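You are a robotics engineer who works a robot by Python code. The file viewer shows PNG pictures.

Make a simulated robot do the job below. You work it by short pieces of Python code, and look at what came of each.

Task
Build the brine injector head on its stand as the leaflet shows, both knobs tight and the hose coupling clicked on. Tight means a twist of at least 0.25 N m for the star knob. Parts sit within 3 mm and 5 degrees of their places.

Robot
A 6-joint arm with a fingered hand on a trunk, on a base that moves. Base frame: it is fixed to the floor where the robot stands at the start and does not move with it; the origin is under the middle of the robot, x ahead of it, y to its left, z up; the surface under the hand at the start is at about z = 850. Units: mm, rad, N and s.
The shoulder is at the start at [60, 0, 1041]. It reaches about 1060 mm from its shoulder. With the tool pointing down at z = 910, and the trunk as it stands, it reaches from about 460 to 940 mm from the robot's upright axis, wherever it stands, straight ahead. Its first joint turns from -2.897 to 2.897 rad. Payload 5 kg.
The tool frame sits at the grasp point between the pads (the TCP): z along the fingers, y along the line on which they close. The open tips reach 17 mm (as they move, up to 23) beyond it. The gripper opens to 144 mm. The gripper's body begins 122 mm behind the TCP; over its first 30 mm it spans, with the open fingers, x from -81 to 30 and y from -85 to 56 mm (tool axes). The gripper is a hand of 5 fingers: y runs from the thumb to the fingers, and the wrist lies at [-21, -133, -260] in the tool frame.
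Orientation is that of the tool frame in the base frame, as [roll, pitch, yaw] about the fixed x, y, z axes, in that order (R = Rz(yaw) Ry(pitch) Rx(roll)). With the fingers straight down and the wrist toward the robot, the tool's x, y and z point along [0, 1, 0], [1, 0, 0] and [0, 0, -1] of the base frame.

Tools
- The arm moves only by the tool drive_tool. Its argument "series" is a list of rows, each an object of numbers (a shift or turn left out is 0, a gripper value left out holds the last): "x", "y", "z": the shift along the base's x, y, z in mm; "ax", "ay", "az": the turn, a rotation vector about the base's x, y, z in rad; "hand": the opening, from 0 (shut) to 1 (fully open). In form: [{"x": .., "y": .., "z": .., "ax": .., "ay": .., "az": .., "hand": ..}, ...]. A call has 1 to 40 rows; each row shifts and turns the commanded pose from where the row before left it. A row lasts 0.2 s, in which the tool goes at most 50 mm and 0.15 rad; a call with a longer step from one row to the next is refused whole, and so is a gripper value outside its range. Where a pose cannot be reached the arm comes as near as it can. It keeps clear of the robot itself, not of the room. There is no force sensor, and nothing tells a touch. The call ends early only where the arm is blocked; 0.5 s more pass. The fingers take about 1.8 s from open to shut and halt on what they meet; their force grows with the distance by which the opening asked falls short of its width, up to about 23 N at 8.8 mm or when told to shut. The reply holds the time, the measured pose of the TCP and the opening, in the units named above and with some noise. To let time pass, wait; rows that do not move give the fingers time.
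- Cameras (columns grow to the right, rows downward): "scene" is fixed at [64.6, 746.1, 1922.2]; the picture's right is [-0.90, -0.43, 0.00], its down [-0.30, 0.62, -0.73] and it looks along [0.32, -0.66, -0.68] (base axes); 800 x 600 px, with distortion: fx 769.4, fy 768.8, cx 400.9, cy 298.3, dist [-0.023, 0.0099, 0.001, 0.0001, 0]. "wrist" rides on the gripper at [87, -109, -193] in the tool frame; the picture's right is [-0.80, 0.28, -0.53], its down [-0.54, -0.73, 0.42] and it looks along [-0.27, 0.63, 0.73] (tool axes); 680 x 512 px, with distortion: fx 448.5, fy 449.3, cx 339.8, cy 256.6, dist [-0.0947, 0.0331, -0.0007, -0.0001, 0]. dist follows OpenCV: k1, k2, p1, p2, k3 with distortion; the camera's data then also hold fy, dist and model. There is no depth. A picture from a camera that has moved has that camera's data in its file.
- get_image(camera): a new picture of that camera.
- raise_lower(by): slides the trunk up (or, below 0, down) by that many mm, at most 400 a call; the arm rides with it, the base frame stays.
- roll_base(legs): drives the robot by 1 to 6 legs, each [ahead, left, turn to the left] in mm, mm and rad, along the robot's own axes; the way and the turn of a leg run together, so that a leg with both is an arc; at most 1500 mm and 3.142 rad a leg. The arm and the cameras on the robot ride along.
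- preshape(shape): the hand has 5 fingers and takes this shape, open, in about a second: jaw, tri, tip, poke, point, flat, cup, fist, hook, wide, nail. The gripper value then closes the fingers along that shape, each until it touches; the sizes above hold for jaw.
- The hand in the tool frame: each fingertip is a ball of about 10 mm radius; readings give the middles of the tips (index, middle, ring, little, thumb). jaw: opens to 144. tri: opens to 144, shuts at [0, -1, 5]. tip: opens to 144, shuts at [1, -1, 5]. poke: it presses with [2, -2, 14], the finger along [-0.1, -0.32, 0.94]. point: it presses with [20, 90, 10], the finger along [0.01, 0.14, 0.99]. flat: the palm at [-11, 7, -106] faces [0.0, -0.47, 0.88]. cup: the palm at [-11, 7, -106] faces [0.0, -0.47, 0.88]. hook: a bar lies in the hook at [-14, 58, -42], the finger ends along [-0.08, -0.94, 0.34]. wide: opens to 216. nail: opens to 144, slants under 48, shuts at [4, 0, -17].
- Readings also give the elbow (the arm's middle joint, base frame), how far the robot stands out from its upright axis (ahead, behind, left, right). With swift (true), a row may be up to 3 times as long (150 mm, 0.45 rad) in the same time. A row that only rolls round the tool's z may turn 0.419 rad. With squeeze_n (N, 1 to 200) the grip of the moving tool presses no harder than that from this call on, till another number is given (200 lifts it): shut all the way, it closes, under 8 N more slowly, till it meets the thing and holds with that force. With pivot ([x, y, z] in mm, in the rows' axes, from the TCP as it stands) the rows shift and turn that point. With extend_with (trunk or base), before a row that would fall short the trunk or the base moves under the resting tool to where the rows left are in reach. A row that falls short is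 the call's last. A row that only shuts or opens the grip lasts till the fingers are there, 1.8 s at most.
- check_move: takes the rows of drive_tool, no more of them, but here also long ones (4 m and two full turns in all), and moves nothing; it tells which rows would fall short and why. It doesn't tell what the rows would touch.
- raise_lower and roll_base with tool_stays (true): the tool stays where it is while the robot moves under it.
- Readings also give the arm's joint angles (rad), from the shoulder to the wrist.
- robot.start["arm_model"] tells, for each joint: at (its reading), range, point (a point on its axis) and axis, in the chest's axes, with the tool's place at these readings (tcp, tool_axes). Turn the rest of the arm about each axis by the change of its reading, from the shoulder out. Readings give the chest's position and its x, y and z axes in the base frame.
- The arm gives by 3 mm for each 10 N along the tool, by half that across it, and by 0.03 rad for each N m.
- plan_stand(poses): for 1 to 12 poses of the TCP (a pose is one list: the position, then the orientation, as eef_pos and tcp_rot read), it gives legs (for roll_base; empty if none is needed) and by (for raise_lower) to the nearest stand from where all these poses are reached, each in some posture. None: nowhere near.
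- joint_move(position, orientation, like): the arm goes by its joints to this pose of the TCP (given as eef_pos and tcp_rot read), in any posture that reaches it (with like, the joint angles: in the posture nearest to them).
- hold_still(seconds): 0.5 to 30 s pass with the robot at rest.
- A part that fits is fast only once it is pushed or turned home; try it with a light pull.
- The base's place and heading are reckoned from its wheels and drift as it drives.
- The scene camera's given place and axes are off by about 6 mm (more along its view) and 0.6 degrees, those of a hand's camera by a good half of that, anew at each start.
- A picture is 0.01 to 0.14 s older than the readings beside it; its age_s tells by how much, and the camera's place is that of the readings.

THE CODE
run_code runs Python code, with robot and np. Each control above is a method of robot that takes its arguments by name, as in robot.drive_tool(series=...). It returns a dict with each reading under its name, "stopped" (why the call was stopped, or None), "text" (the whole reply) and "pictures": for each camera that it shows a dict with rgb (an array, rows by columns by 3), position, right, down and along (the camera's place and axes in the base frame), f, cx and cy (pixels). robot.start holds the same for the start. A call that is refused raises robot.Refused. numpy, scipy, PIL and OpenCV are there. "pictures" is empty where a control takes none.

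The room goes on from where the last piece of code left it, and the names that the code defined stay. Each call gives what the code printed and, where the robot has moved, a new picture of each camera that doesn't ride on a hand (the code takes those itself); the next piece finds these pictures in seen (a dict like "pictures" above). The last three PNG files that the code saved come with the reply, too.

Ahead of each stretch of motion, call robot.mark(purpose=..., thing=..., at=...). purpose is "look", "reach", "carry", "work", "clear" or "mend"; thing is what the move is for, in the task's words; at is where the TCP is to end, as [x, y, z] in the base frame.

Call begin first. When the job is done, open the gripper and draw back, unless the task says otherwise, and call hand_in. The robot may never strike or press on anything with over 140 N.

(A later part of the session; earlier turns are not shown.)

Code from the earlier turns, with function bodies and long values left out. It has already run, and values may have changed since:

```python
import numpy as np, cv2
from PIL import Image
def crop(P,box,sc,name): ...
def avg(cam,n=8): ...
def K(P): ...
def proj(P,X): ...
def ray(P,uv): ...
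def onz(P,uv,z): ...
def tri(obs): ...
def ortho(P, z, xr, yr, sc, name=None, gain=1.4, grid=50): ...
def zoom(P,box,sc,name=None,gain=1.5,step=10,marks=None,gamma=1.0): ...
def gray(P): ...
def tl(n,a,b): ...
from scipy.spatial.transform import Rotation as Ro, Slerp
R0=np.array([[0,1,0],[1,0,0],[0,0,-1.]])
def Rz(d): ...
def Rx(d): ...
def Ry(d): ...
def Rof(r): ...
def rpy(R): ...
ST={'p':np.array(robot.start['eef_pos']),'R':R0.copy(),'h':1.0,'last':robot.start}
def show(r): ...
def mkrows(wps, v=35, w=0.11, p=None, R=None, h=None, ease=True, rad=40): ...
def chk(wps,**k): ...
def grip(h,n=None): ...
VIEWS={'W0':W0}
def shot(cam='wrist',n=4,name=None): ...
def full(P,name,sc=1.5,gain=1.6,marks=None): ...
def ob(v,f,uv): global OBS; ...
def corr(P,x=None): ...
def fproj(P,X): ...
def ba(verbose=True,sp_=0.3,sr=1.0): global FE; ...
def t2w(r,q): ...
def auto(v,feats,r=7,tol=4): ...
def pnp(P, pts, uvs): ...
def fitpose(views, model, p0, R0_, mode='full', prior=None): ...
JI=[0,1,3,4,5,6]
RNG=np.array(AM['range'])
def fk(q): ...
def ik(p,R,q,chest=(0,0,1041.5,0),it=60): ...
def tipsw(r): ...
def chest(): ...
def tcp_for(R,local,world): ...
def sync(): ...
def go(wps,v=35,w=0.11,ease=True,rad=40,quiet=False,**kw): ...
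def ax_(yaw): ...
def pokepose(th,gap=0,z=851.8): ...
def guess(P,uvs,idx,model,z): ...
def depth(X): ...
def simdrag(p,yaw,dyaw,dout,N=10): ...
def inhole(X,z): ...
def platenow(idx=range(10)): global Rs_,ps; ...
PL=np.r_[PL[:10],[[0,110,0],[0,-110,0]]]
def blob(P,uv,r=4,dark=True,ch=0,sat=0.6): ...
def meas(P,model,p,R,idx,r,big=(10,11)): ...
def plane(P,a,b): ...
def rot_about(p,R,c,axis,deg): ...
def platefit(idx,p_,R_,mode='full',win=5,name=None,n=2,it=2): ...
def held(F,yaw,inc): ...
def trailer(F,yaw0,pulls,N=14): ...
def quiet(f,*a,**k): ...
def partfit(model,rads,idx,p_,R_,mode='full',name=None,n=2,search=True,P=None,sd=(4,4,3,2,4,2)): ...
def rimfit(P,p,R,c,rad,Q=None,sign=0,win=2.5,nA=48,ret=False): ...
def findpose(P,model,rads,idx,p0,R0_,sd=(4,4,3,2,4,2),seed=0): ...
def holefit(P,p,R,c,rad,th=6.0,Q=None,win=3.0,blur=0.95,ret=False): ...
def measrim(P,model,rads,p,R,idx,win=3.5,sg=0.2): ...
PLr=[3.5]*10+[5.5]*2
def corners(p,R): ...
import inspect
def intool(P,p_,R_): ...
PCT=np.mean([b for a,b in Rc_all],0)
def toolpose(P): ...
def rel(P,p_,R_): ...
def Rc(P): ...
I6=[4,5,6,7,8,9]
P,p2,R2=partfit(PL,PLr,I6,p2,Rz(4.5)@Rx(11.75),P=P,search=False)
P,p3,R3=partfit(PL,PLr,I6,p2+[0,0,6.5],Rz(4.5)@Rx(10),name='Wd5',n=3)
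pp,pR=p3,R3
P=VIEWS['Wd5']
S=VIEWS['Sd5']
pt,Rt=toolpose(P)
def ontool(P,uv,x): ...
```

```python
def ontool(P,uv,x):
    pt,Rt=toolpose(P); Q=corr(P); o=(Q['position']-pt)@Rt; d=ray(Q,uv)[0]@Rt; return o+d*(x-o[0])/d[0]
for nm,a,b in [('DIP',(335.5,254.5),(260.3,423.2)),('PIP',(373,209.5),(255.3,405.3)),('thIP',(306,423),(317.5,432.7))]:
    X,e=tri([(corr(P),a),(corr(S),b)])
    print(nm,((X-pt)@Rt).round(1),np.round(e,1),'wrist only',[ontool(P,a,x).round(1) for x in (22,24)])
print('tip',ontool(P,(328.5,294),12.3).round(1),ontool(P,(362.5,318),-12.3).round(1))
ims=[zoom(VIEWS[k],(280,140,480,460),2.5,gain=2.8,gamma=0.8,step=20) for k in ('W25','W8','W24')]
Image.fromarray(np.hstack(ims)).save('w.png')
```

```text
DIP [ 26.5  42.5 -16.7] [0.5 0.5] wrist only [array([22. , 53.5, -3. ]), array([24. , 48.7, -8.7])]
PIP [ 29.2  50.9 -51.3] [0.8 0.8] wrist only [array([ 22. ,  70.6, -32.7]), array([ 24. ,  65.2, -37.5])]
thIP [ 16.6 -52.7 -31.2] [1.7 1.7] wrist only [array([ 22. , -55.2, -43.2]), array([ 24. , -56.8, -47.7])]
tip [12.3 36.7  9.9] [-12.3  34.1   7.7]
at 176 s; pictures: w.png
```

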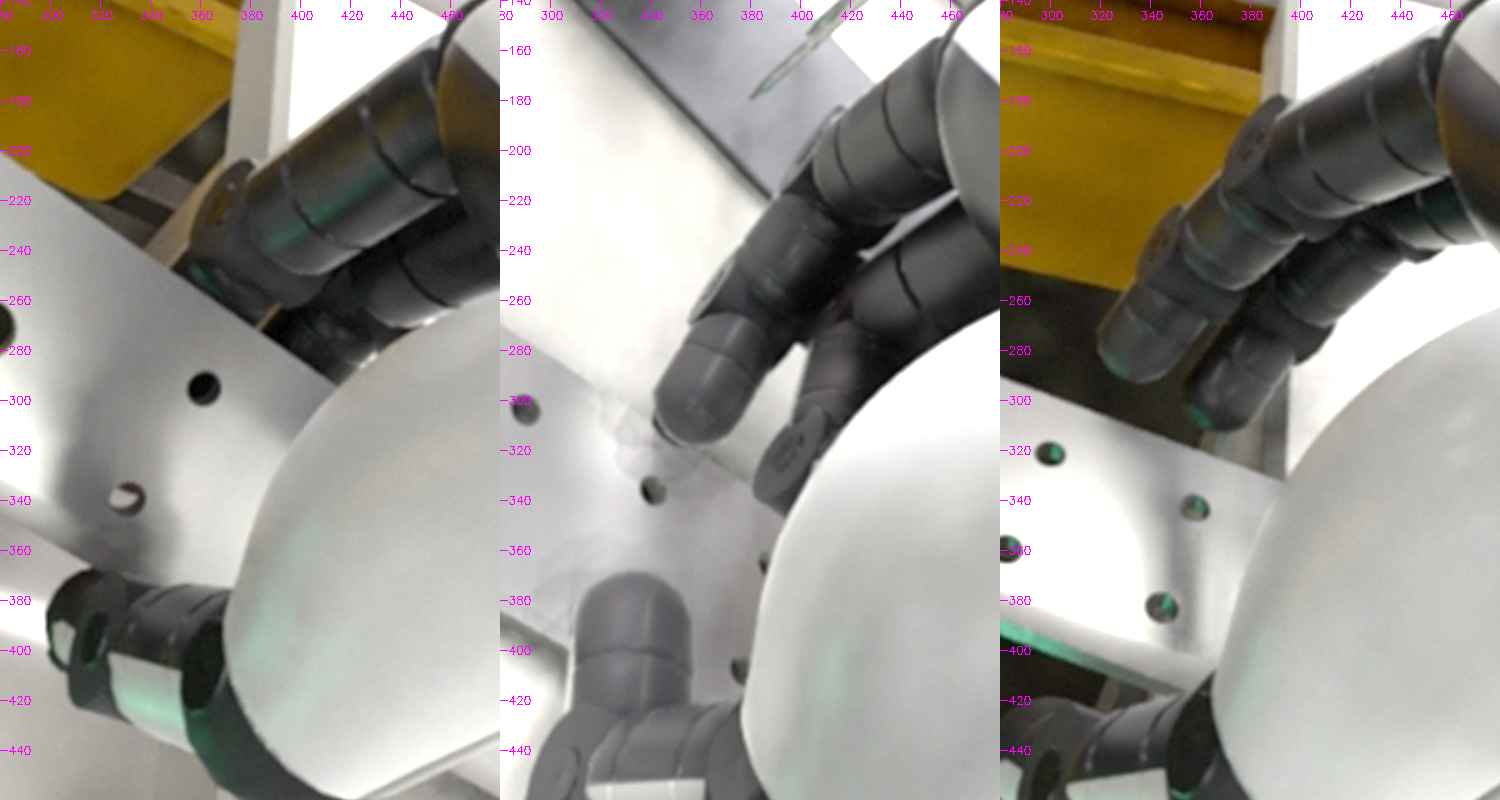

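```python
def Rs(b):
    b=np.radians(b); z=np.array([np.cos(b),0,-np.sin(b)]); y=np.array([-np.sin(b),0,-np.cos(b)]); return np.c_[np.cross(y,z),y,z]
def allik(p,R,ch,n=24,seed=0):
    rg=np.random.default_rng(seed); out=[]
    for i in range(n):
        q=np.array(ST['last']['joint angles'],float); q[0]=-np.arctan2(p[1]-ch[1],p[0]-ch[0])
        q[4:]=rg.uniform(-2.7,2.7,3)
        q,e=ik(p,R,q,ch,it=120)
        if e<1 and not any(np.abs(q-o).max()<0.05 for o in out): out.append(q)
    return sorted(out,key=lambda q:q[6])
ch=chest(); print(ch)
poses={'pick':([570,137,880],Rz(6.2)@Rx(14.4)@Rs(32)),'level':([570,137,930],Rz(6.2)@Rs(32)),'high':([500,0,1080],Rz(0)@Rs(32)),'above':([530,-370,1080],Rz(-10.5)@Rs(32)),'down':([530,-370,910],Rz(-10.5)@Rs(32))}
for k,(p,R) in poses.items():
    print(k,[q.round(2).tolist() for q in allik(np.array(p,float),R,ch)])
```

```text
(-89.8, -188.2, 888.6, np.float64(0.17188733853924698))
pick [[-0.53, 0.25, 0.0, 1.64, -0.16, 0.95, -2.97], [-0.53, 0.25, 0.0, 1.64, -2.8, -0.95, 0.67]]
level [[-0.63, 0.31, 0.0, 1.43, -0.56, 1.28, -2.9]]
high [[-0.5, -0.02, 0.0, 1.47, -2.83, -1.64, 1.0]]
above [[0.31, -0.01, 0.0, 1.46, -2.63, -1.58, 0.34], [0.31, -0.01, 0.0, 1.46, -0.42, 1.58, 2.54]]
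down [[0.31, -0.02, 0.0, 1.88, -2.8, -1.07, 0.13], [0.31, -0.02, 0.0, 1.88, -0.23, 1.07, 2.7]]
at 176 s; pictures: none, as the robot has not moved
```

```python
for k,pip,dip in [('W24',(380,196),(346,238)),('Wd5',(373,209.5),(335.5,254.5)),('W25',(370,227),None)]:
    print(k,VIEWS[k]['r']['width'],ontool(VIEWS[k],pip,29.2).round(1),None if dip is None else ontool(VIEWS[k],dip,26.5).round(1),VIEWS[k]['r']['fingertips'][0])
B=23
poses={'pre':([440,150,893],Rz(6.2)@Rs(B)),'pick':([575,139,890],Rz(6.2)@Rs(B)),'level':([570,137,950],Rz(6.2)@Rs(B)),'high':([500,0,1080],Rz(0)@Rs(B)),'above':([530,-370,1080],Rz(-10.5)@Rs(B)),'down':([530,-370,920],Rz(-10.5)@Rs(B)),'out':([440,-355,920],Rz(-10.5)@Rs(B))}
for ch_ in [(-90,60,889,0),(-90,110,889,0),(-140,80,889,0)]:
    q=np.array([0,0.2,0,1.6,-0.2,1,2.7]); print(ch_)
    for k,(p,R) in poses.items():
        q,e=ik(np.array(p,float),R,q,ch_,it=150); print('  ',k,q.round(2),round(e,1))
```

```text
W24 74.6 [ 29.2  59.6 -52.6] [ 26.5  51.6 -21.6] [11.9, 46.7, 4.7]
Wd5 43.6 [ 29.2  51.2 -50.1] [ 26.5  42.6 -15.9] [12.6, 32.3, 6.6]
W25 20.1 [ 29.2  35.9 -54. ] None [12.6, 19.3, 5.0]
(-90, 60, 889, 0)
   pre [-0.31 -0.4   0.    2.34 -0.37  0.8   3.  ] 71.4
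   pick [-0.19 -0.02  0.    2.   -0.26  0.74  3.  ] 22.7
   level [-0.19 -0.07  0.    1.91 -0.3   0.91  3.  ] 2.4
   high [ 0.11 -0.28  0.    1.79 -0.31  1.31  2.65] 0.0
   above [ 0.78  0.26  0.    1.2  -0.13  1.48  2.08] 0.0
   down [0.78 0.26 0.   1.59 0.1  1.03 2.09] 0.0
   out [0.89 0.06 0.   1.84 0.16 1.03 1.94] 0.2
(-90, 110, 889, 0)
   pre [-0.14 -0.43  0.    2.37 -0.24  0.79  2.99] 0.1
   pick [-0.07 -0.03  0.    2.02 -0.16  0.73  2.9 ] 0.0
   level [-0.07 -0.09  0.    1.93 -0.21  0.91  2.85] 0.0
   high [ 0.25 -0.26  0.    1.77 -0.23  1.33  2.49] 0.0
   above [ 0.84  0.39  0.    1.02 -0.14  1.56  2.01] 0.0
   down [0.84 0.36 0.   1.45 0.09 1.09 2.02] 0.1
   out [0.95 0.17 0.   1.71 0.16 1.08 1.87] 0.2
(-140, 80, 889, 0)
   pre [-0.21 -0.26  0.    2.23 -0.28  0.76  3.  ] 30.4
   pick [-0.13  0.11  0.    1.86 -0.21  0.76  2.98] 0.0
   level [-0.13  0.06  0.    1.77 -0.26  0.92  2.92] 0.0
   high [ 0.15 -0.14  0.    1.66 -0.28  1.3   2.61] 0.0
   above [ 0.74  0.44  0.    0.95 -0.18  1.56  2.11] 0.0
   down [0.74 0.4  0.   1.39 0.05 1.07 2.14] 0.1
   out [0.84 0.19 0.   1.68 0.13 1.03 2.01] 0.2
at 176 s; pictures: none, as the robot has not moved
```

```python
B=19
poses={'now':([490,140,985],Rz(0)@R0),'pre':([490,150,893],Rz(6.2)@Rs(B)),'pick':([575,139,890],Rz(6.2)@Rs(B)),'level':([570,137,950],Rz(6.2)@Rs(B)),'high':([500,0,1080],Rz(0)@Rs(B)),'above':([530,-370,1080],Rz(-10.5)@Rs(B)),'down':([530,-370,920],Rz(-10.5)@Rs(B)),'out':([440,-355,920],Rz(-10.5)@Rs(B))}
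ch_=(-125,125,889,0); q=np.array([0,0.2,0,1.6,-0.2,1,-0.4])
for k,(p,R) in poses.items():
    if k=='pre': q[6]=2.7
    q,e=ik(np.array(p,float),R,q,ch_,it=150); print('  ',k,q.round(2),round(e,1))
robot.mark(purpose='mend',thing='guide plate',at=[490,140,985])
r=go([(ST['p']+[-5,0,25],None,None),([490,140,985],Rz(-10)@R0,0.167)],v=35)
r=robot.roll_base(legs=[[-35,314,0]],tool_stays=True); show(r); print(r['text'][:200]); print(r['robot x, y, heading'],r['chest position'])
```

```text
now [ 0.01 -0.08  0.    1.75 -0.25  0.97 -0.28] 0.2
   pre [-0.07 -0.21  0.    2.22 -0.12  0.62  2.91] 0.0
   pick [-0.03  0.03  0.    1.99 -0.08  0.62  2.85] 0.2
   level [-0.03 -0.03  0.    1.9  -0.13  0.79  2.81] 0.0
   high [ 0.28 -0.2   0.    1.75 -0.15  1.2   2.48] 0.0
   above [ 0.83  0.46  0.    0.95 -0.07  1.49  2.03] 0.0
   down [0.83 0.44 0.   1.38 0.18 1.03 2.01] 0.1
   out [0.94 0.24 0.   1.65 0.26 1.01 1.85] 0.2
t 177.8 pos [491.2 141.1 985.1] err [1.2 1.1 0.1] rot err mrad [-1.6 -3.4 -0.3] w 22.6 stop None
  tips [[11.7, 21.7, 5.3], [-11.2, 21.5, 5.3], [-36.9, -10.1, -78.9], [-52.0, -10.9, -88.3], [0.1, -23.3, 5.2]] q [-0.705, 0.159, 0.0, 1.473, -0.916, 1.325, 0.654]
t 184.8 pos [491.  144.2 986.5] err [1.  4.2 1.5] rot err mrad [ 0.4 -3.7  1.7] w 22.6 stop None
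  tips [[12.0, 21.5, 5.1], [-11.2, 21.5, 5.3], [-36.9, -10.1, -78.9], [-52.0, -10.9, -88.3], [0.1, -23.3, 5.2]] q [-0.037, -0.086, 0.0, 1.747, -0.435, 0.99, 0.021]
t: 184.8
eef_pos: [491.0, 144.2, 986.5]
tcp_rot: [3.138, -0.001, 1.398]
width: 22.6
shape: tri
fingertips: [[12.0, 21.5, 5.1], [-11.2, 21.5, 5.3], [-36.9, -10.1, -78.9], [-52.0, -10.9, -88.3], [0.1, -
[-126.2, 128.8, 0.005] [-126.5, 130.1, 887.6]
at 185 s; pictures: scene
```

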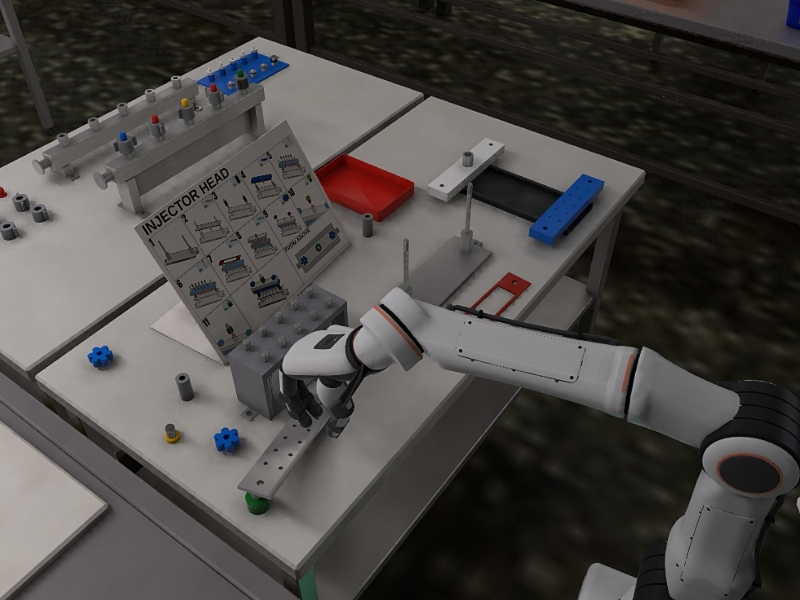

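```python
def fkw(q,ch=None):
    ch=chest() if ch is None else ch; p,R,_,_=fk(np.array(q,float)); Rb=Rz(ch[3]); return np.array(ch[:3])+Rb@p,Rb@R
def jwps(p,R,qguess,n=6):
    qa,_=ik(ST['p'],ST['R'],ST['last']['joint angles'],chest(),it=150); qb,e=ik(np.array(p,float),R,qguess,chest(),it=150); print('goal q',qb.round(2),round(e,1))
    W=[fkw(qa+(qb-qa)*t) for t in np.linspace(0,1,n+1)[1:-1]]
    return W+[(np.array(p,float),R)]
sync(); ST['p']-=[1,0.5,0.5]; ST['R']=Rz(-10)@R0
yawp=6.2; n_=Rz(yawp)@[1,0,0]; a_=Rz(yawp)@[0,1,0]
Rsh=Rz(yawp)@Rs(B)
pre=np.r_[(pp-58*n_+15*a_)[:2],899]
W=jwps(pre,Rsh,[0,-0.2,0,2.2,-0.1,0.6,2.9])
for p,R in W: print(p.round(0),'cam',(p+R@PCT).round(0),'lowest finger',min((p+R@np.array(x))[2] for x in [(12,22,15),(-12,22,15),(0,-23,14),(12,46,-17),(-12,46,-17),(0,54,-52)]).round(0))
c=chk(W,v=35,w=0.14)
```

```text
goal q [-0.03 -0.19  0.    2.18 -0.09  0.65  2.85] 0.0
[496. 171. 971.] cam [ 430.  242. 1189.] lowest finger 952.0
[505. 188. 962.] cam [ 453.  211. 1193.] lowest finger 938.0
[514. 192. 954.] cam [ 460.  164. 1184.] lowest finger 926.0
[518. 183. 942.] cam [ 446.  112. 1158.] lowest finger 911.0
[514. 166. 924.] cam [ 412.   67. 1116.] lowest finger 886.0
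[499. 144. 899.] cam [ 362.   41. 1065.] lowest finger 861.0
23 every row is in reach
fingertips at the last pose, as now bent (base frame): [[498.0, 134.0, 878.0], [495.0, 157.0, 877.0], [424.0, 174.0, 935.0], [414.0, 189.0, 939.0], [511.0, 147.0, 919.0]]
at 185 s; pictures: scene
```

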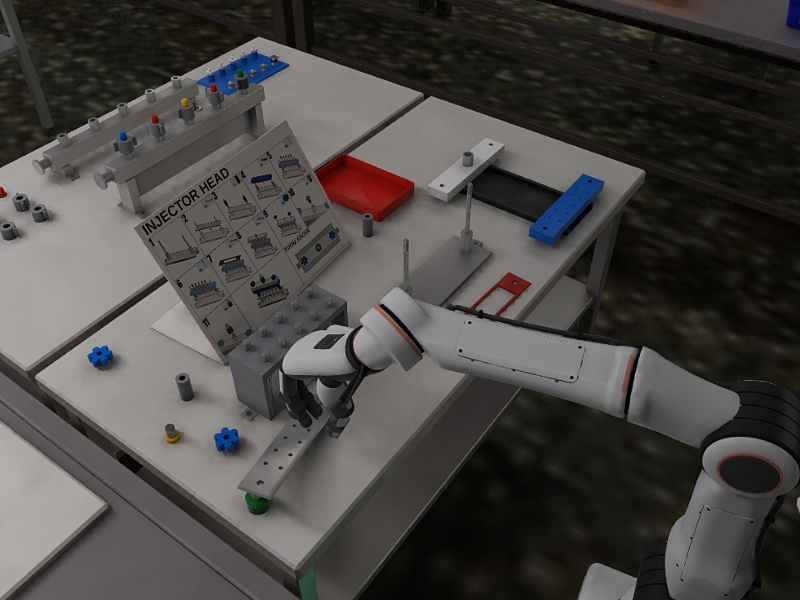

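```python
p0=ST['p'].copy()
W=[(p0+(pre-p0)*t**1.5+np.array([-6,0,0])*np.sin(np.pi*t),R) for (p,R),t in zip(W,np.linspace(0,1,7)[1:])]
c=chk(W,v=35,w=0.14)
robot.mark(purpose='reach',thing='guide plate',at=pre.tolist())
if 'every row is in reach' in c['text']:
    r=go(W,v=35,w=0.14)
    P=shot('wrist',3,'We1'); full(P,'w.png',1.6,1.5,marks=fproj(corr(P),np.array([pp+pR@x for x in PL])))
```

```text
23 every row is in reach
fingertips at the last pose, as now bent (base frame): [[498.0, 133.0, 878.0], [495.0, 157.0, 877.0], [424.0, 173.0, 934.0], [415.0, 188.0, 938.0], [511.0, 147.0, 919.0]]
t 189.8 pos [497.7 142.8 903. ] err [-0.86 -1.68  4.  ] rot err mrad [-1.8 16.5  2.6] w 21.1 stop None
  tips [[12.0, 21.5, 5.1], [-12.3, 18.1, 4.8], [-36.9, -10.1, -78.9], [-52.0, -10.9, -88.3], [0.1, -23.3, 5.2]] q [-0.03, -0.185, 0.0, 2.164, -0.098, 0.682, 2.834]
at 190 s; pictures: scene, w.png
```

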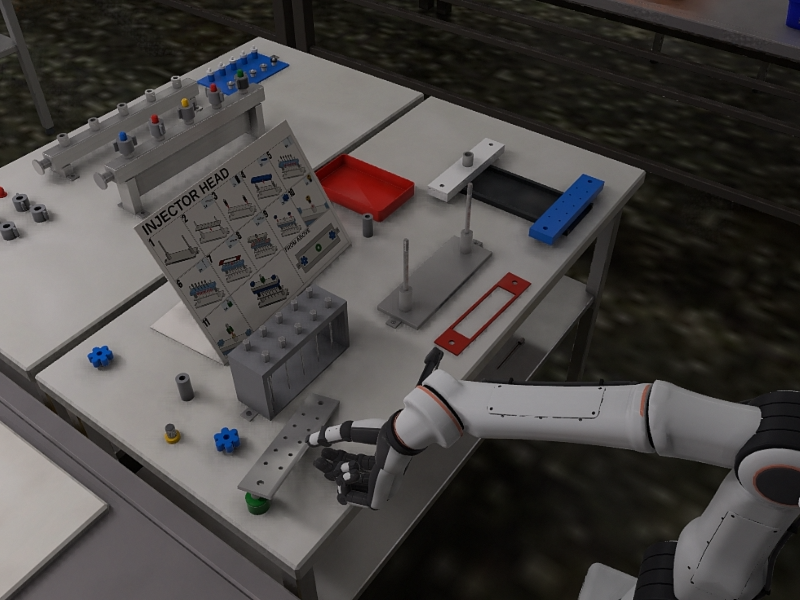

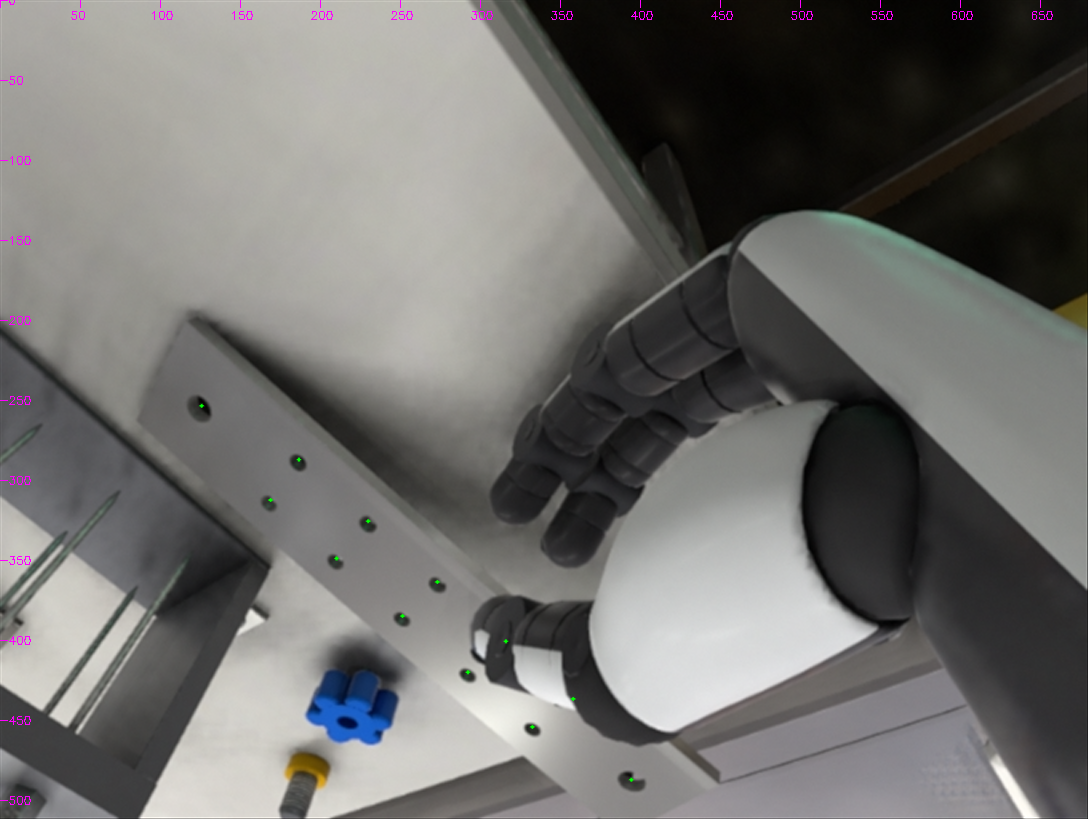

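```python
S=shot('scene',8,'Se1'); P=shot('wrist',4,'We1')
pt,Rt=toolpose(P); print(pt,Ro.from_matrix(Rt@Rs(0).T).as_euler('ZXY',degrees=True))
mk=[pt+Rt@np.array(x) for x in P['r']['fingertips']]
zoom(S,(295,410,415,520),9,'s.png',gain=2.4,gamma=0.8,marks=fproj(corr(S),np.array(mk)))
zoom(P,(290,130,500,380),5,'w.png',gain=2.6,gamma=0.8,marks=fproj(corr(P),np.array(mk)))
```

```text
[498.64 144.23 904.3 ] [ 6.37 -0.09 19.87]
at 190 s; pictures: s.png, w.png
```

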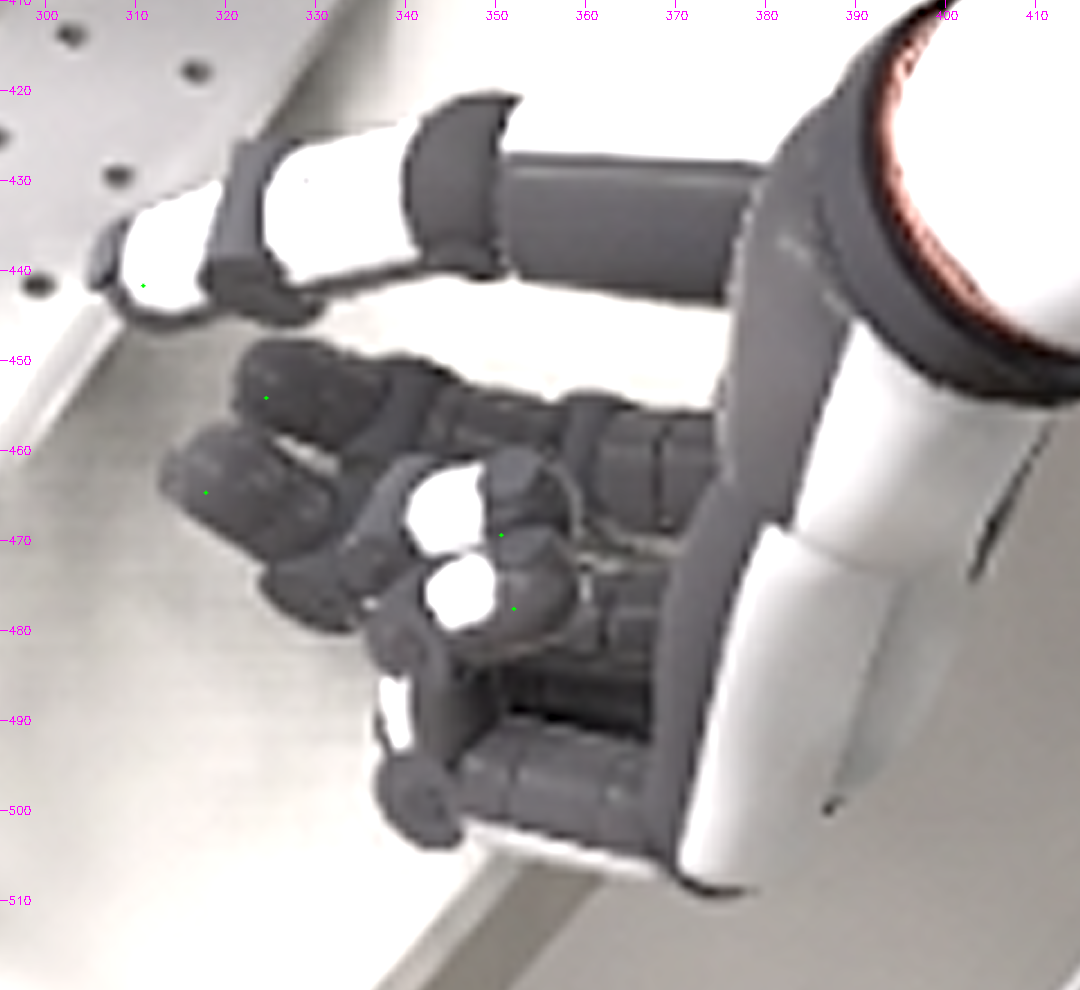

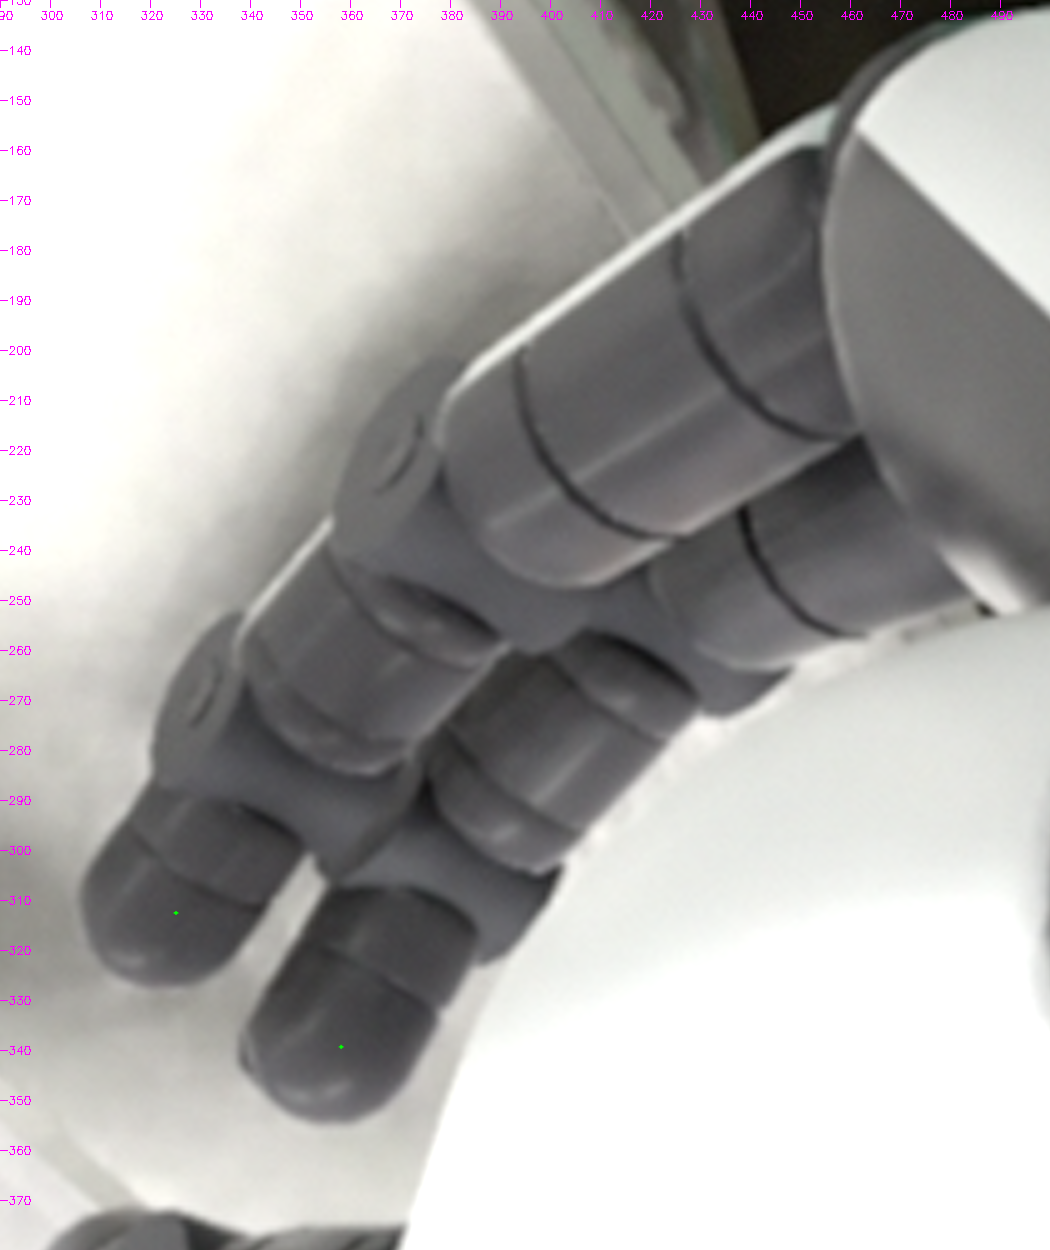

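```python
def sc_tool(S,uv,x,pt,Rt):
    Q=corr(S); o=(Q['position']-pt)@Rt; d=ray(Q,uv)[0]@Rt; return o+d*(x-o[0])/d[0]
off=np.array([1.4,-1.5])
for nm,uv,x in [('mid DIP',(330,476),-24.5),('mid tip',(318.5,463),-12.3),('idx tip',(326.5,453),12.3),('little PIP',(341.5,499),-74),('little DIP',(339.5,481),-68)]:
    X=sc_tool(S,np.array(uv)-off,x,pt,Rt); print(nm,X.round(1),(pt+Rt@X).round(1))
for nm,a,b in [('idx tip',(323.5,310),(326.5,453)),('mid tip',(357.5,337),(318.5,463)),('idx DIP c',(347,283),(339.5,457)),('mid DIP c',(379,303),(333.5,470)),('idx PIP c',(388,237),(362,460))]:
    X,e=tri([(corr(P),a),(corr(S),np.array(b)-off)]); print(nm,((X-pt)@Rt).round(1),X.round(1),np.round(e,1))
print('idx discs',ontool(P,(370,221),29.2).round(1),ontool(P,(330,268),26.5).round(1))
P,p1,R1=partfit(PL,PLr,[0,1,2,3,4,5,6,8,10,11],pp,pR,P=P); print(corners(p1,R1).round(1))
```

```text
mid DIP [-24.5  32.7 -14.9] [470.9 165.8 878.6]
mid tip [-12.3  17.8   6. ] [496.9 156.4 885.5]
idx tip [12.3 22.7  4.7] [496.7 131.6 881.4]
little PIP [-74.   18.5 -64.8] [423.6 210.3 908.8]
little DIP [-68.  -18.1 -74.3] [427.8 204.8 946.5]
idx tip [13.  23.1  5.5] [497.5 131.  880.7] [0.4 0.4]
mid tip [-11.8  19.3   6.4] [496.8 155.9 884. ] [0.8 0.8]
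idx DIP c [ 13.9  32.1 -15. ] [475.3 127.7 879.2] [0.5 0.5]
mid DIP c [ -9.7  35.6 -12.5] [473.9 151.2 875.1] [1. 1.]
idx PIP c [ 17.5  40.4 -52.2] [438.2 119.8 884.1] [0.6 0.6]
idx discs [ 29.2  41.8 -51.5] [ 26.5  32.8 -15.9]
fit [558.16 136.33 890.07] ypr(deg) about z,y,x [ 5.97 -0.44 14.13] rms 1.03 sd [0.14 0.06 0.14 0.1  0.26 0.11]
  yaw,inc,roll [ 6.08 14.13 -0.45] tips in part frame [[-62.0, -1.4, -8.5], [-61.3, 23.0, -11.2], [-46.4, 20.5, 29.3]]
[[543.6   9.3 853.3]
 [599.3  15.1 853.7]
 [516.9 260.  916.7]
 [572.6 265.8 917.2]]
at 190 s; pictures: none, as the robot has not moved
```

```python
pp=np.array([558.0,136.2,889.6]); pR=Rz(6.1)@Rx(14.3)
Rsh=pR@Rs(30)
pre=pp+pR@[-54,14,0]
print(pre,ST['p'])
r=go([(pre,Rsh)],v=20,w=0.09)
P,p1,R1=partfit(PL,PLr,[0,1,2,3,4,5,6,8,10,11],pp,pR,name='We2',n=3,search=False)
pt,Rt=toolpose(P); print('tcp in plate',(pt-p1)@R1,Ro.from_matrix(R1.T@Rt@Rs(0).T).as_euler('ZXY',degrees=True))
full(P,'w.png',1.4,1.5,marks=fproj(corr(P),np.array([p1+R1@x for x in PL])))
```

```text
[502.86 143.95 893.06] [498.56 144.48 899.  ]
t 191.9 pos [502.6 145.1 892.6] err [-0.26  1.15 -0.46] rot err mrad [-2.2  5.2  1.7] w 22.9 stop None
  tips [[12.0, 21.5, 5.1], [-13.2, 21.8, 6.4], [-36.9, -10.1, -78.9], [-52.0, -10.9, -88.3], [0.1, -23.3, 5.2]] q [0.101, -0.052, 0.0, 1.981, 0.113, 1.047, 2.508]
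fit [557.72 135.16 890.23] ypr(deg) about z,y,x [ 5.91 -0.38 14.21] rms 1.12 sd [0.12 0.08 0.14 0.09 0.25 0.09]
  yaw,inc,roll [ 6.01 14.21 -0.4 ] tips in part frame [[-60.4, 3.7, -22.3], [-59.5, 28.9, -23.2], [-37.4, 15.7, 16.2]]
tcp in plate [-53.67  16.71   0.79] [ 0.05  0.02 30.66]
at 192 s; pictures: scene, w.png
```

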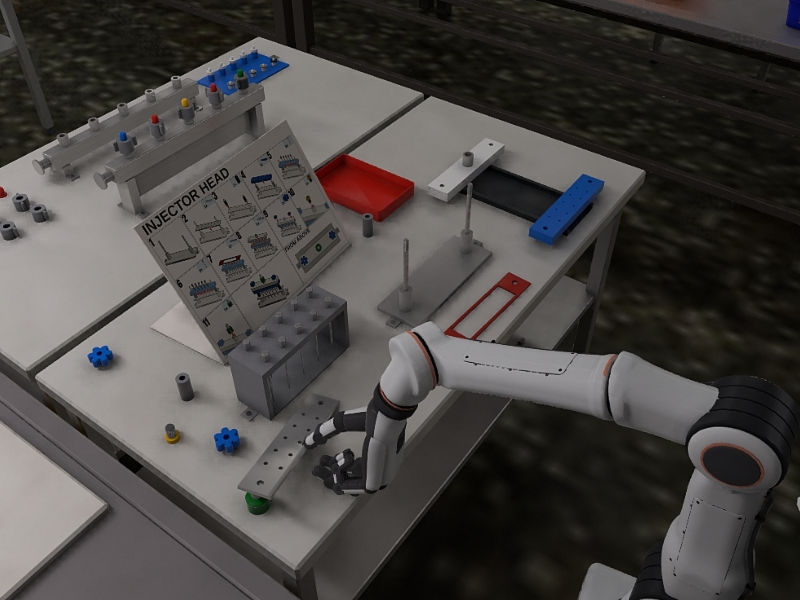

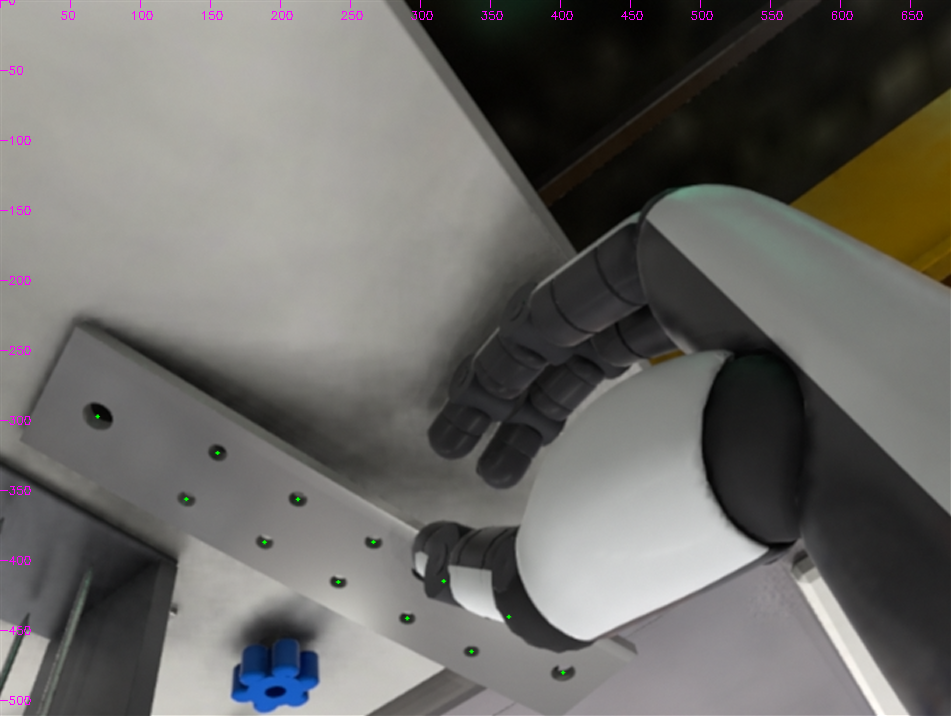

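```python
tg=ST['p']+pR@[65,-2.5,-0.5]
robot.mark(purpose='reach',thing='guide plate',at=tg.tolist())
r=go([(tg,None)],v=15)
P,p1,R1=partfit(PL,PLr,[0,1,2,3,4,5,11],pp,pR,name='We3',n=3,search=True)
pt,Rt=toolpose(P); print('tcp in plate',(pt-p1)@R1,Ro.from_matrix(R1.T@Rt@Rs(0).T).as_euler('ZXY',degrees=True))
full(P,'w.png',1.4,1.5,marks=fproj(corr(P),np.array([p1+R1@x for x in PL])))
```

```text
t 193.5 pos [568.3 148.9 891.4] err [ 0.56  0.33 -0.56] rot err mrad [-3.4  7.1  2.2] w 22.9 stop None
  tips [[12.0, 21.5, 5.1], [-13.2, 21.8, 6.4], [-36.9, -10.1, -78.9], [-52.0, -10.9, -88.3], [0.1, -23.3, 5.2]] q [0.08, 0.126, 0.0, 1.78, 0.093, 1.065, 2.536]
fit [557.07 133.94 888.99] ypr(deg) about z,y,x [ 6.27  0.44 14.27] rms 1.09 sd [0.12 0.11 0.22 0.23 0.35 0.16]
  yaw,inc,roll [ 6.15 14.27  0.46] tips in part frame [[6.4, 1.8, -22.1], [7.4, 27.0, -23.0], [28.9, 13.8, 16.7]]
tcp in plate [12.23 13.64 -0.13] [-0.04 -0.1  29.99]
at 194 s; pictures: scene, w.png
```

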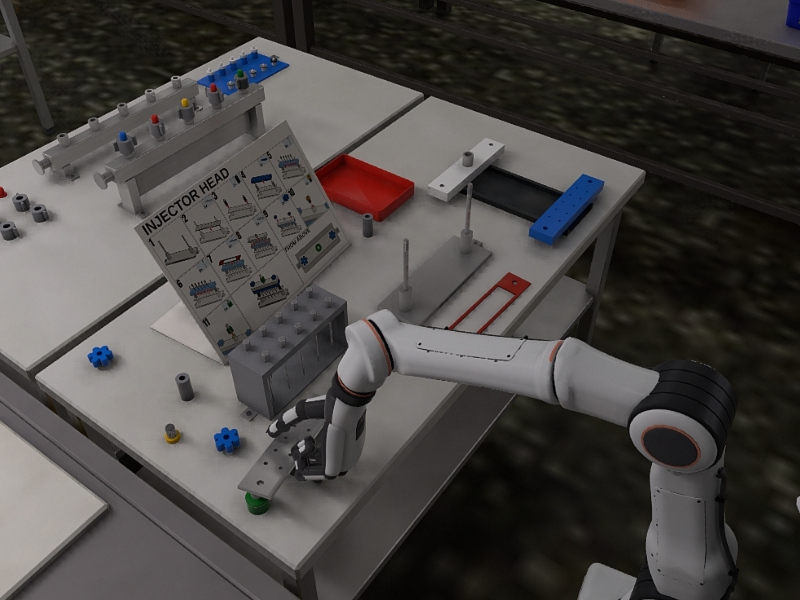

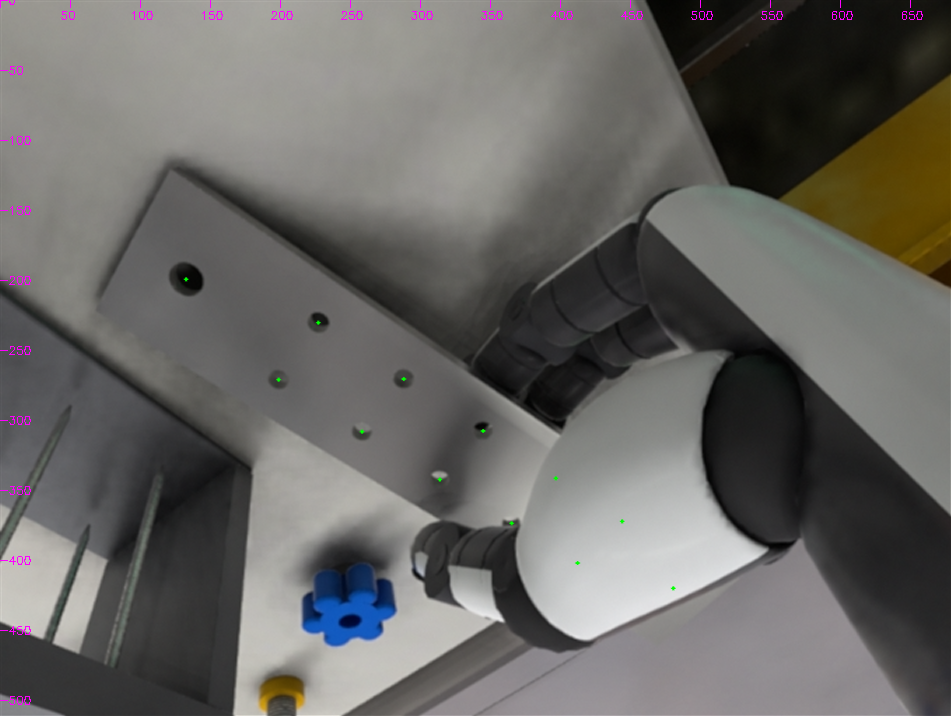

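```python
pt,Rt=toolpose(P); 
# plate frame as seen from the commanded pose
pc=ST['p']-pR@np.array([12.2,13.9,0.0])
def Fpose(F,yf,b,pc=pc,pR=pR):
    R=pR@Rs(b); return (pc+pR@np.array(F)-R@np.array([0,yf,5.5]),R)
robot.mark(purpose='carry',thing='guide plate',at=[519,-368,925])
r=go([Fpose([7.5,14,-16],15.5,25)+(0.075,),Fpose([7,14,-8],13.5,18)+(0.05,)],v=4,w=0.05)
r=grip(0.0,12)
P,p1,R1=partfit(PL,PLr,[0,1,2,3,4,5,11],pp+[0,0,7],pR,name='We4',n=3,search=True,sd=(4,4,4,2,3,8))
pt,Rt=toolpose(P); print('tcp in plate',(pt-p1)@R1,Ro.from_matrix(R1.T@Rt@Rs(0).T).as_euler('ZXY',degrees=True)); print(corners(p1,R1).round(1))
full(P,'w.png',1.4,1.5,marks=fproj(corr(P),np.array([p1+R1@x for x in PL])))
```

```text
t 195.9 pos [563.  146.2 897.2] err [ 1.32 -0.2  -1.12] rot err mrad [-2.7 10.5  4.1] w 10.9 stop None
  tips [[12.5, 16.7, 6.5], [-11.4, 14.7, 5.6], [-36.1, -7.9, -92.1], [-52.0, -8.0, -100.3], [1.4, -8.6, 1.9]] q [0.084, 0.007, 0.0, 1.995, 0.342, 0.74, 2.491]
t 196.3 pos [563.1 146.  897.2] err [ 1.42 -0.4  -1.12] rot err mrad [-3.6  9.4  1.8] w 10.6 stop None
  tips [[12.3, 15.7, 5.2], [-13.4, 15.1, 6.6], [-36.1, -7.9, -92.1], [-52.0, -8.0, -100.3], [1.4, -8.2, 2.3]] q [0.086, 0.007, 0.0, 1.995, 0.344, 0.738, 2.489]
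fit [556.61 133.23 891.22] ypr(deg) about z,y,x [ 5.23 -4.96 14.4 ] rms 0.88 sd [0.16 0.1  0.2  0.19 0.29 0.17]
  yaw,inc,roll [ 6.5  14.34 -5.12] tips in part frame [[6.5, 0.7, -14.3], [8.2, 26.4, -14.4], [13.5, 11.6, 8.7]]
tcp in plate [ 9.11 15.29  2.11] [-0.42 -0.38 23.61]
[[543.4   6.8 851.8]
 [598.9  11.9 856.6]
 [514.9 257.1 916.2]
 [570.4 262.2 921. ]]
at 196 s; pictures: scene, w.png
```

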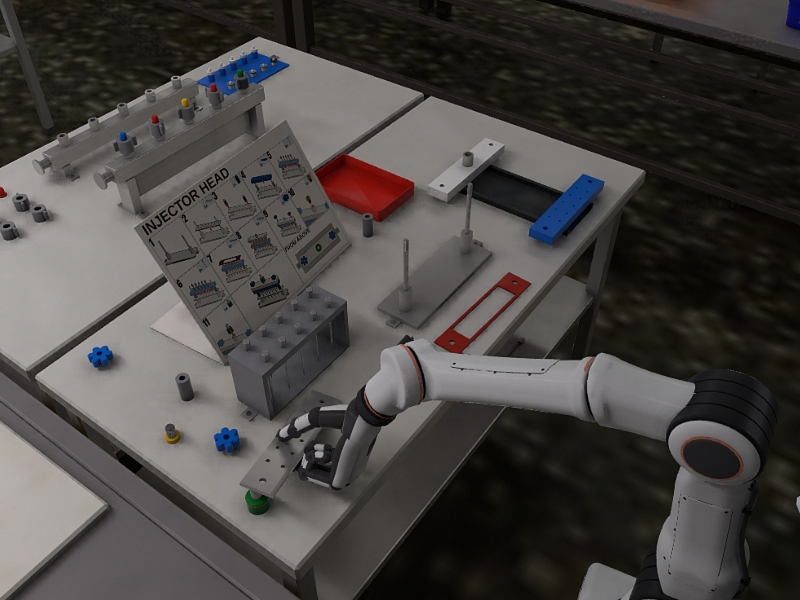

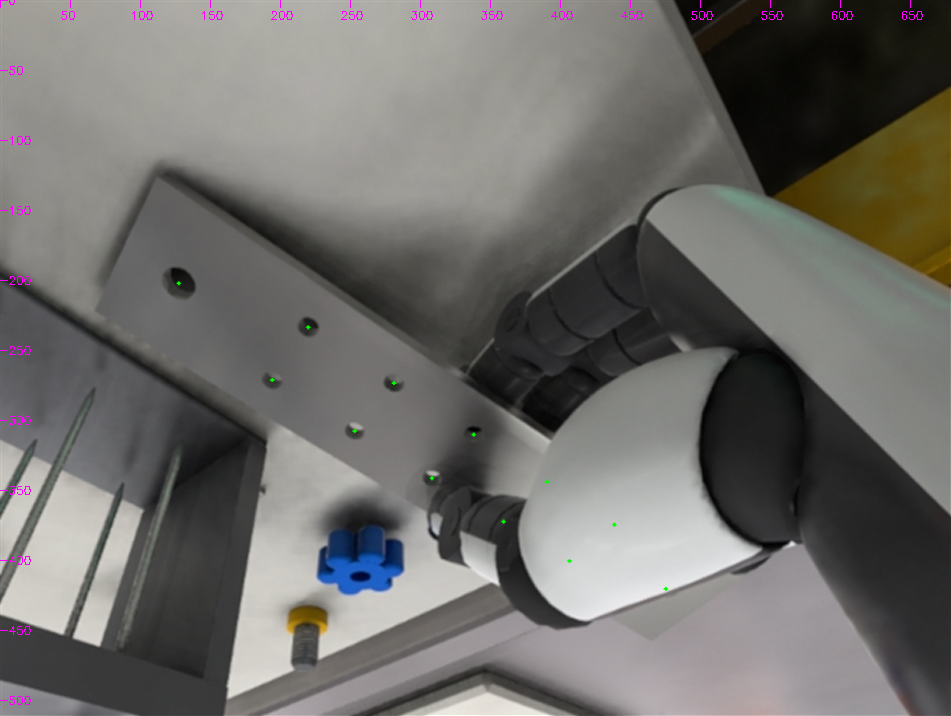

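```python
def inhand(P,p_,R_):
    pt,Rt=toolpose(P); return (p_-pt)@Rt,Rt.T@R_
def heldpose(hp,hR,p=None,R=None):
    if p is None: p,R=np.array(ST['last']['eef_pos']),Rof(ST['last'])
    return p+R@hp,R@hR
def tool_for(hp,hR,p_,R_):
    R=R_@hR.T; return p_-R@hp,R
hp,hR=inhand(P,p1,R1)
r=go([(ST['p']+[-2,0,8],None),(ST['p']+[-6,0,26],Rz(6.1)@Rx(8)@Rs(20))],v=8,w=0.04)
pg,Rg=heldpose(hp,hR)
P,p1,R1=partfit(PL,PLr,[0,1,2,3,4,5,11],pg,Rg,name='We5',n=3,search=True,sd=(4,4,4,2,4,6))
pt,Rt=toolpose(P); print('tcp in plate',(pt-p1)@R1,Ro.from_matrix(R1.T@Rt@Rs(0).T).as_euler('ZXY',degrees=True)); print(corners(p1,R1).round(1))
full(P,'w.png',1.4,1.5,marks=fproj(corr(P),np.array([p1+R1@x for x in PL])))
```

```text
t 198.2 pos [557.1 147.9 925.6] err [1.42 1.5  1.28] rot err mrad [-0.4  7.1 -1.7] w 10.1 stop None
  tips [[11.8, 17.0, 6.6], [-14.1, 14.1, 4.4], [-36.1, -7.9, -92.1], [-52.0, -8.0, -100.3], [1.4, -8.0, 1.6]] q [0.03, -0.031, 0.0, 1.946, 0.086, 0.805, 2.665]
fit [550.45 132.79 917.9 ] ypr(deg) about z,y,x [ 8.07 -1.62 18.67] rms 0.66 sd [0.21 0.14 0.29 0.21 0.3  0.18]
  yaw,inc,roll [ 8.61 18.66 -1.71] tips in part frame [[8.3, 0.7, -13.2], [8.4, 26.8, -14.5], [13.3, 15.4, 9.6]]
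tcp in plate [ 9.43 16.92  1.59] [ -2.4  -10.71  21.3 ]
[[541.1   8.7 870.8]
 [596.5  16.5 872.4]
 [504.2 252.2 954. ]
 [559.6 260.1 955.5]]
at 198 s; pictures: scene, w.png
```

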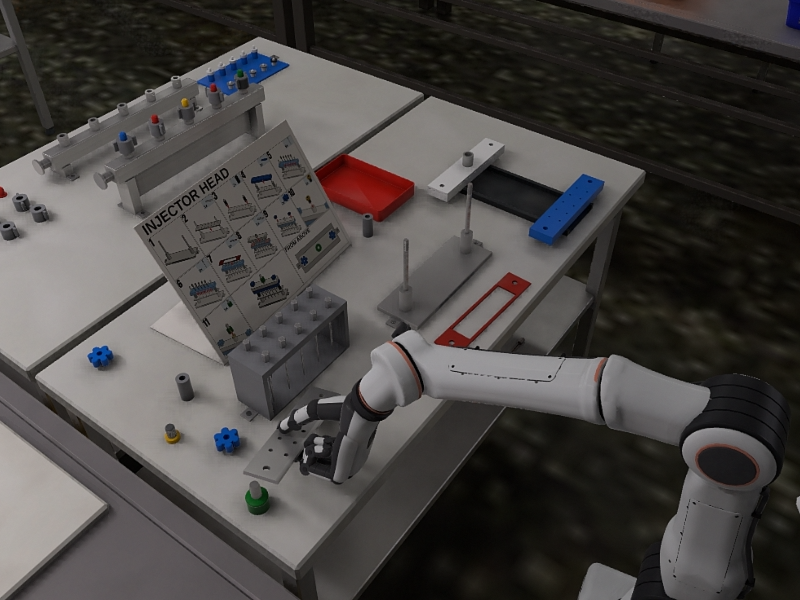

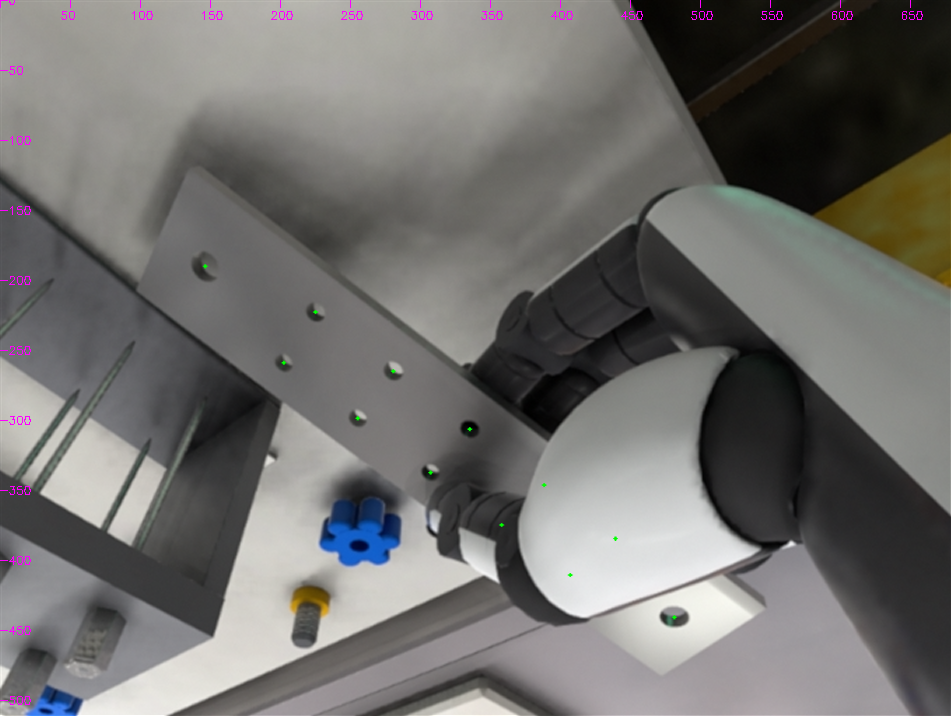

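```python
hp,hR=inhand(P,p1,R1)
W=[tool_for(hp,hR,np.array([520,128,975.]),Rz(7)@Rx(13)),tool_for(hp,hR,np.array([495,60,1065.]),Rz(2)@Rx(5)),tool_for(hp,hR,np.array([490,-120,1095.]),Rz(-6))]
q=ST['last']['joint angles']
for p,R in W:
    q,e=ik(p,R,q,chest()); print(q.round(2),round(e,1))
c=chk(W,v=22,w=0.05,rad=60)
if 'every row is in reach' in c['text']:
    r=go(W,v=22,w=0.05,rad=60,squeeze_n=18)
    pg,Rg=heldpose(hp,hR)
    P,p1,R1=partfit(PL,PLr,[0,1,2,3,4,5,11],pg,Rg,name='We6',n=3,search=True,sd=(4,4,4,2,4,6))
    pt,Rt=toolpose(P); print('tcp in plate',(pt-p1)@R1,Ro.from_matrix(R1.T@Rt@Rs(0).T).as_euler('ZXY',degrees=True))
    full(P,'w.png',1.6,1.5,marks=fproj(corr(P),np.array([p1+R1@x for x in PL]+[[539.5,-258.4,1030],[498.7,-478.2,1030]])))
```

```text
[-0.03 -0.14  0.    1.91 -0.18  0.97  2.81] 0.3
[ 0.02 -0.2   0.    1.77 -0.42  1.2   2.8 ] 0.2
[ 0.36 -0.1   0.    1.62 -0.39  1.24  2.55] 0.0
18 every row is in reach
fingertips at the last pose, as now bent (base frame): [[499.0, -119.0, 1081.0], [503.0, -94.0, 1079.0], [425.0, -49.0, 1130.0], [421.0, -32.0, 1130.0], [507.0, -105.0, 1103.0]]
t 202.2 pos [ 502.3 -103.7 1095.7] err [ 1.15  0.45 -0.89] rot err mrad [ 6.1  7.5 -0.2] w 9.0 stop None
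  tips [[12.8, 17.4, 5.7], [-12.2, 13.6, 5.2], [-36.1, -7.9, -92.1], [-52.0, -8.0, -100.3], [1.4, -6.6, 2.1]] q [0.365, -0.096, 0.0, 1.604, -0.391, 1.25, 2.539]
fit [ 490.49 -119.27 1095.03] ypr(deg) about z,y,x [-6.17  0.39 -2.1 ] rms 1.05 sd [0.2  0.05 0.29 0.21 0.31 0.14]
  yaw,inc,roll [-6.16 -2.1   0.39] tips in part frame [[8.4, 1.5, -14.9], [10.3, 26.7, -14.8], [14.4, 15.9, 6.9]]
tcp in plate [ 9.35 16.48  1.96] [-2.18 -8.27 21.41]
at 202 s; pictures: scene, w.png
```

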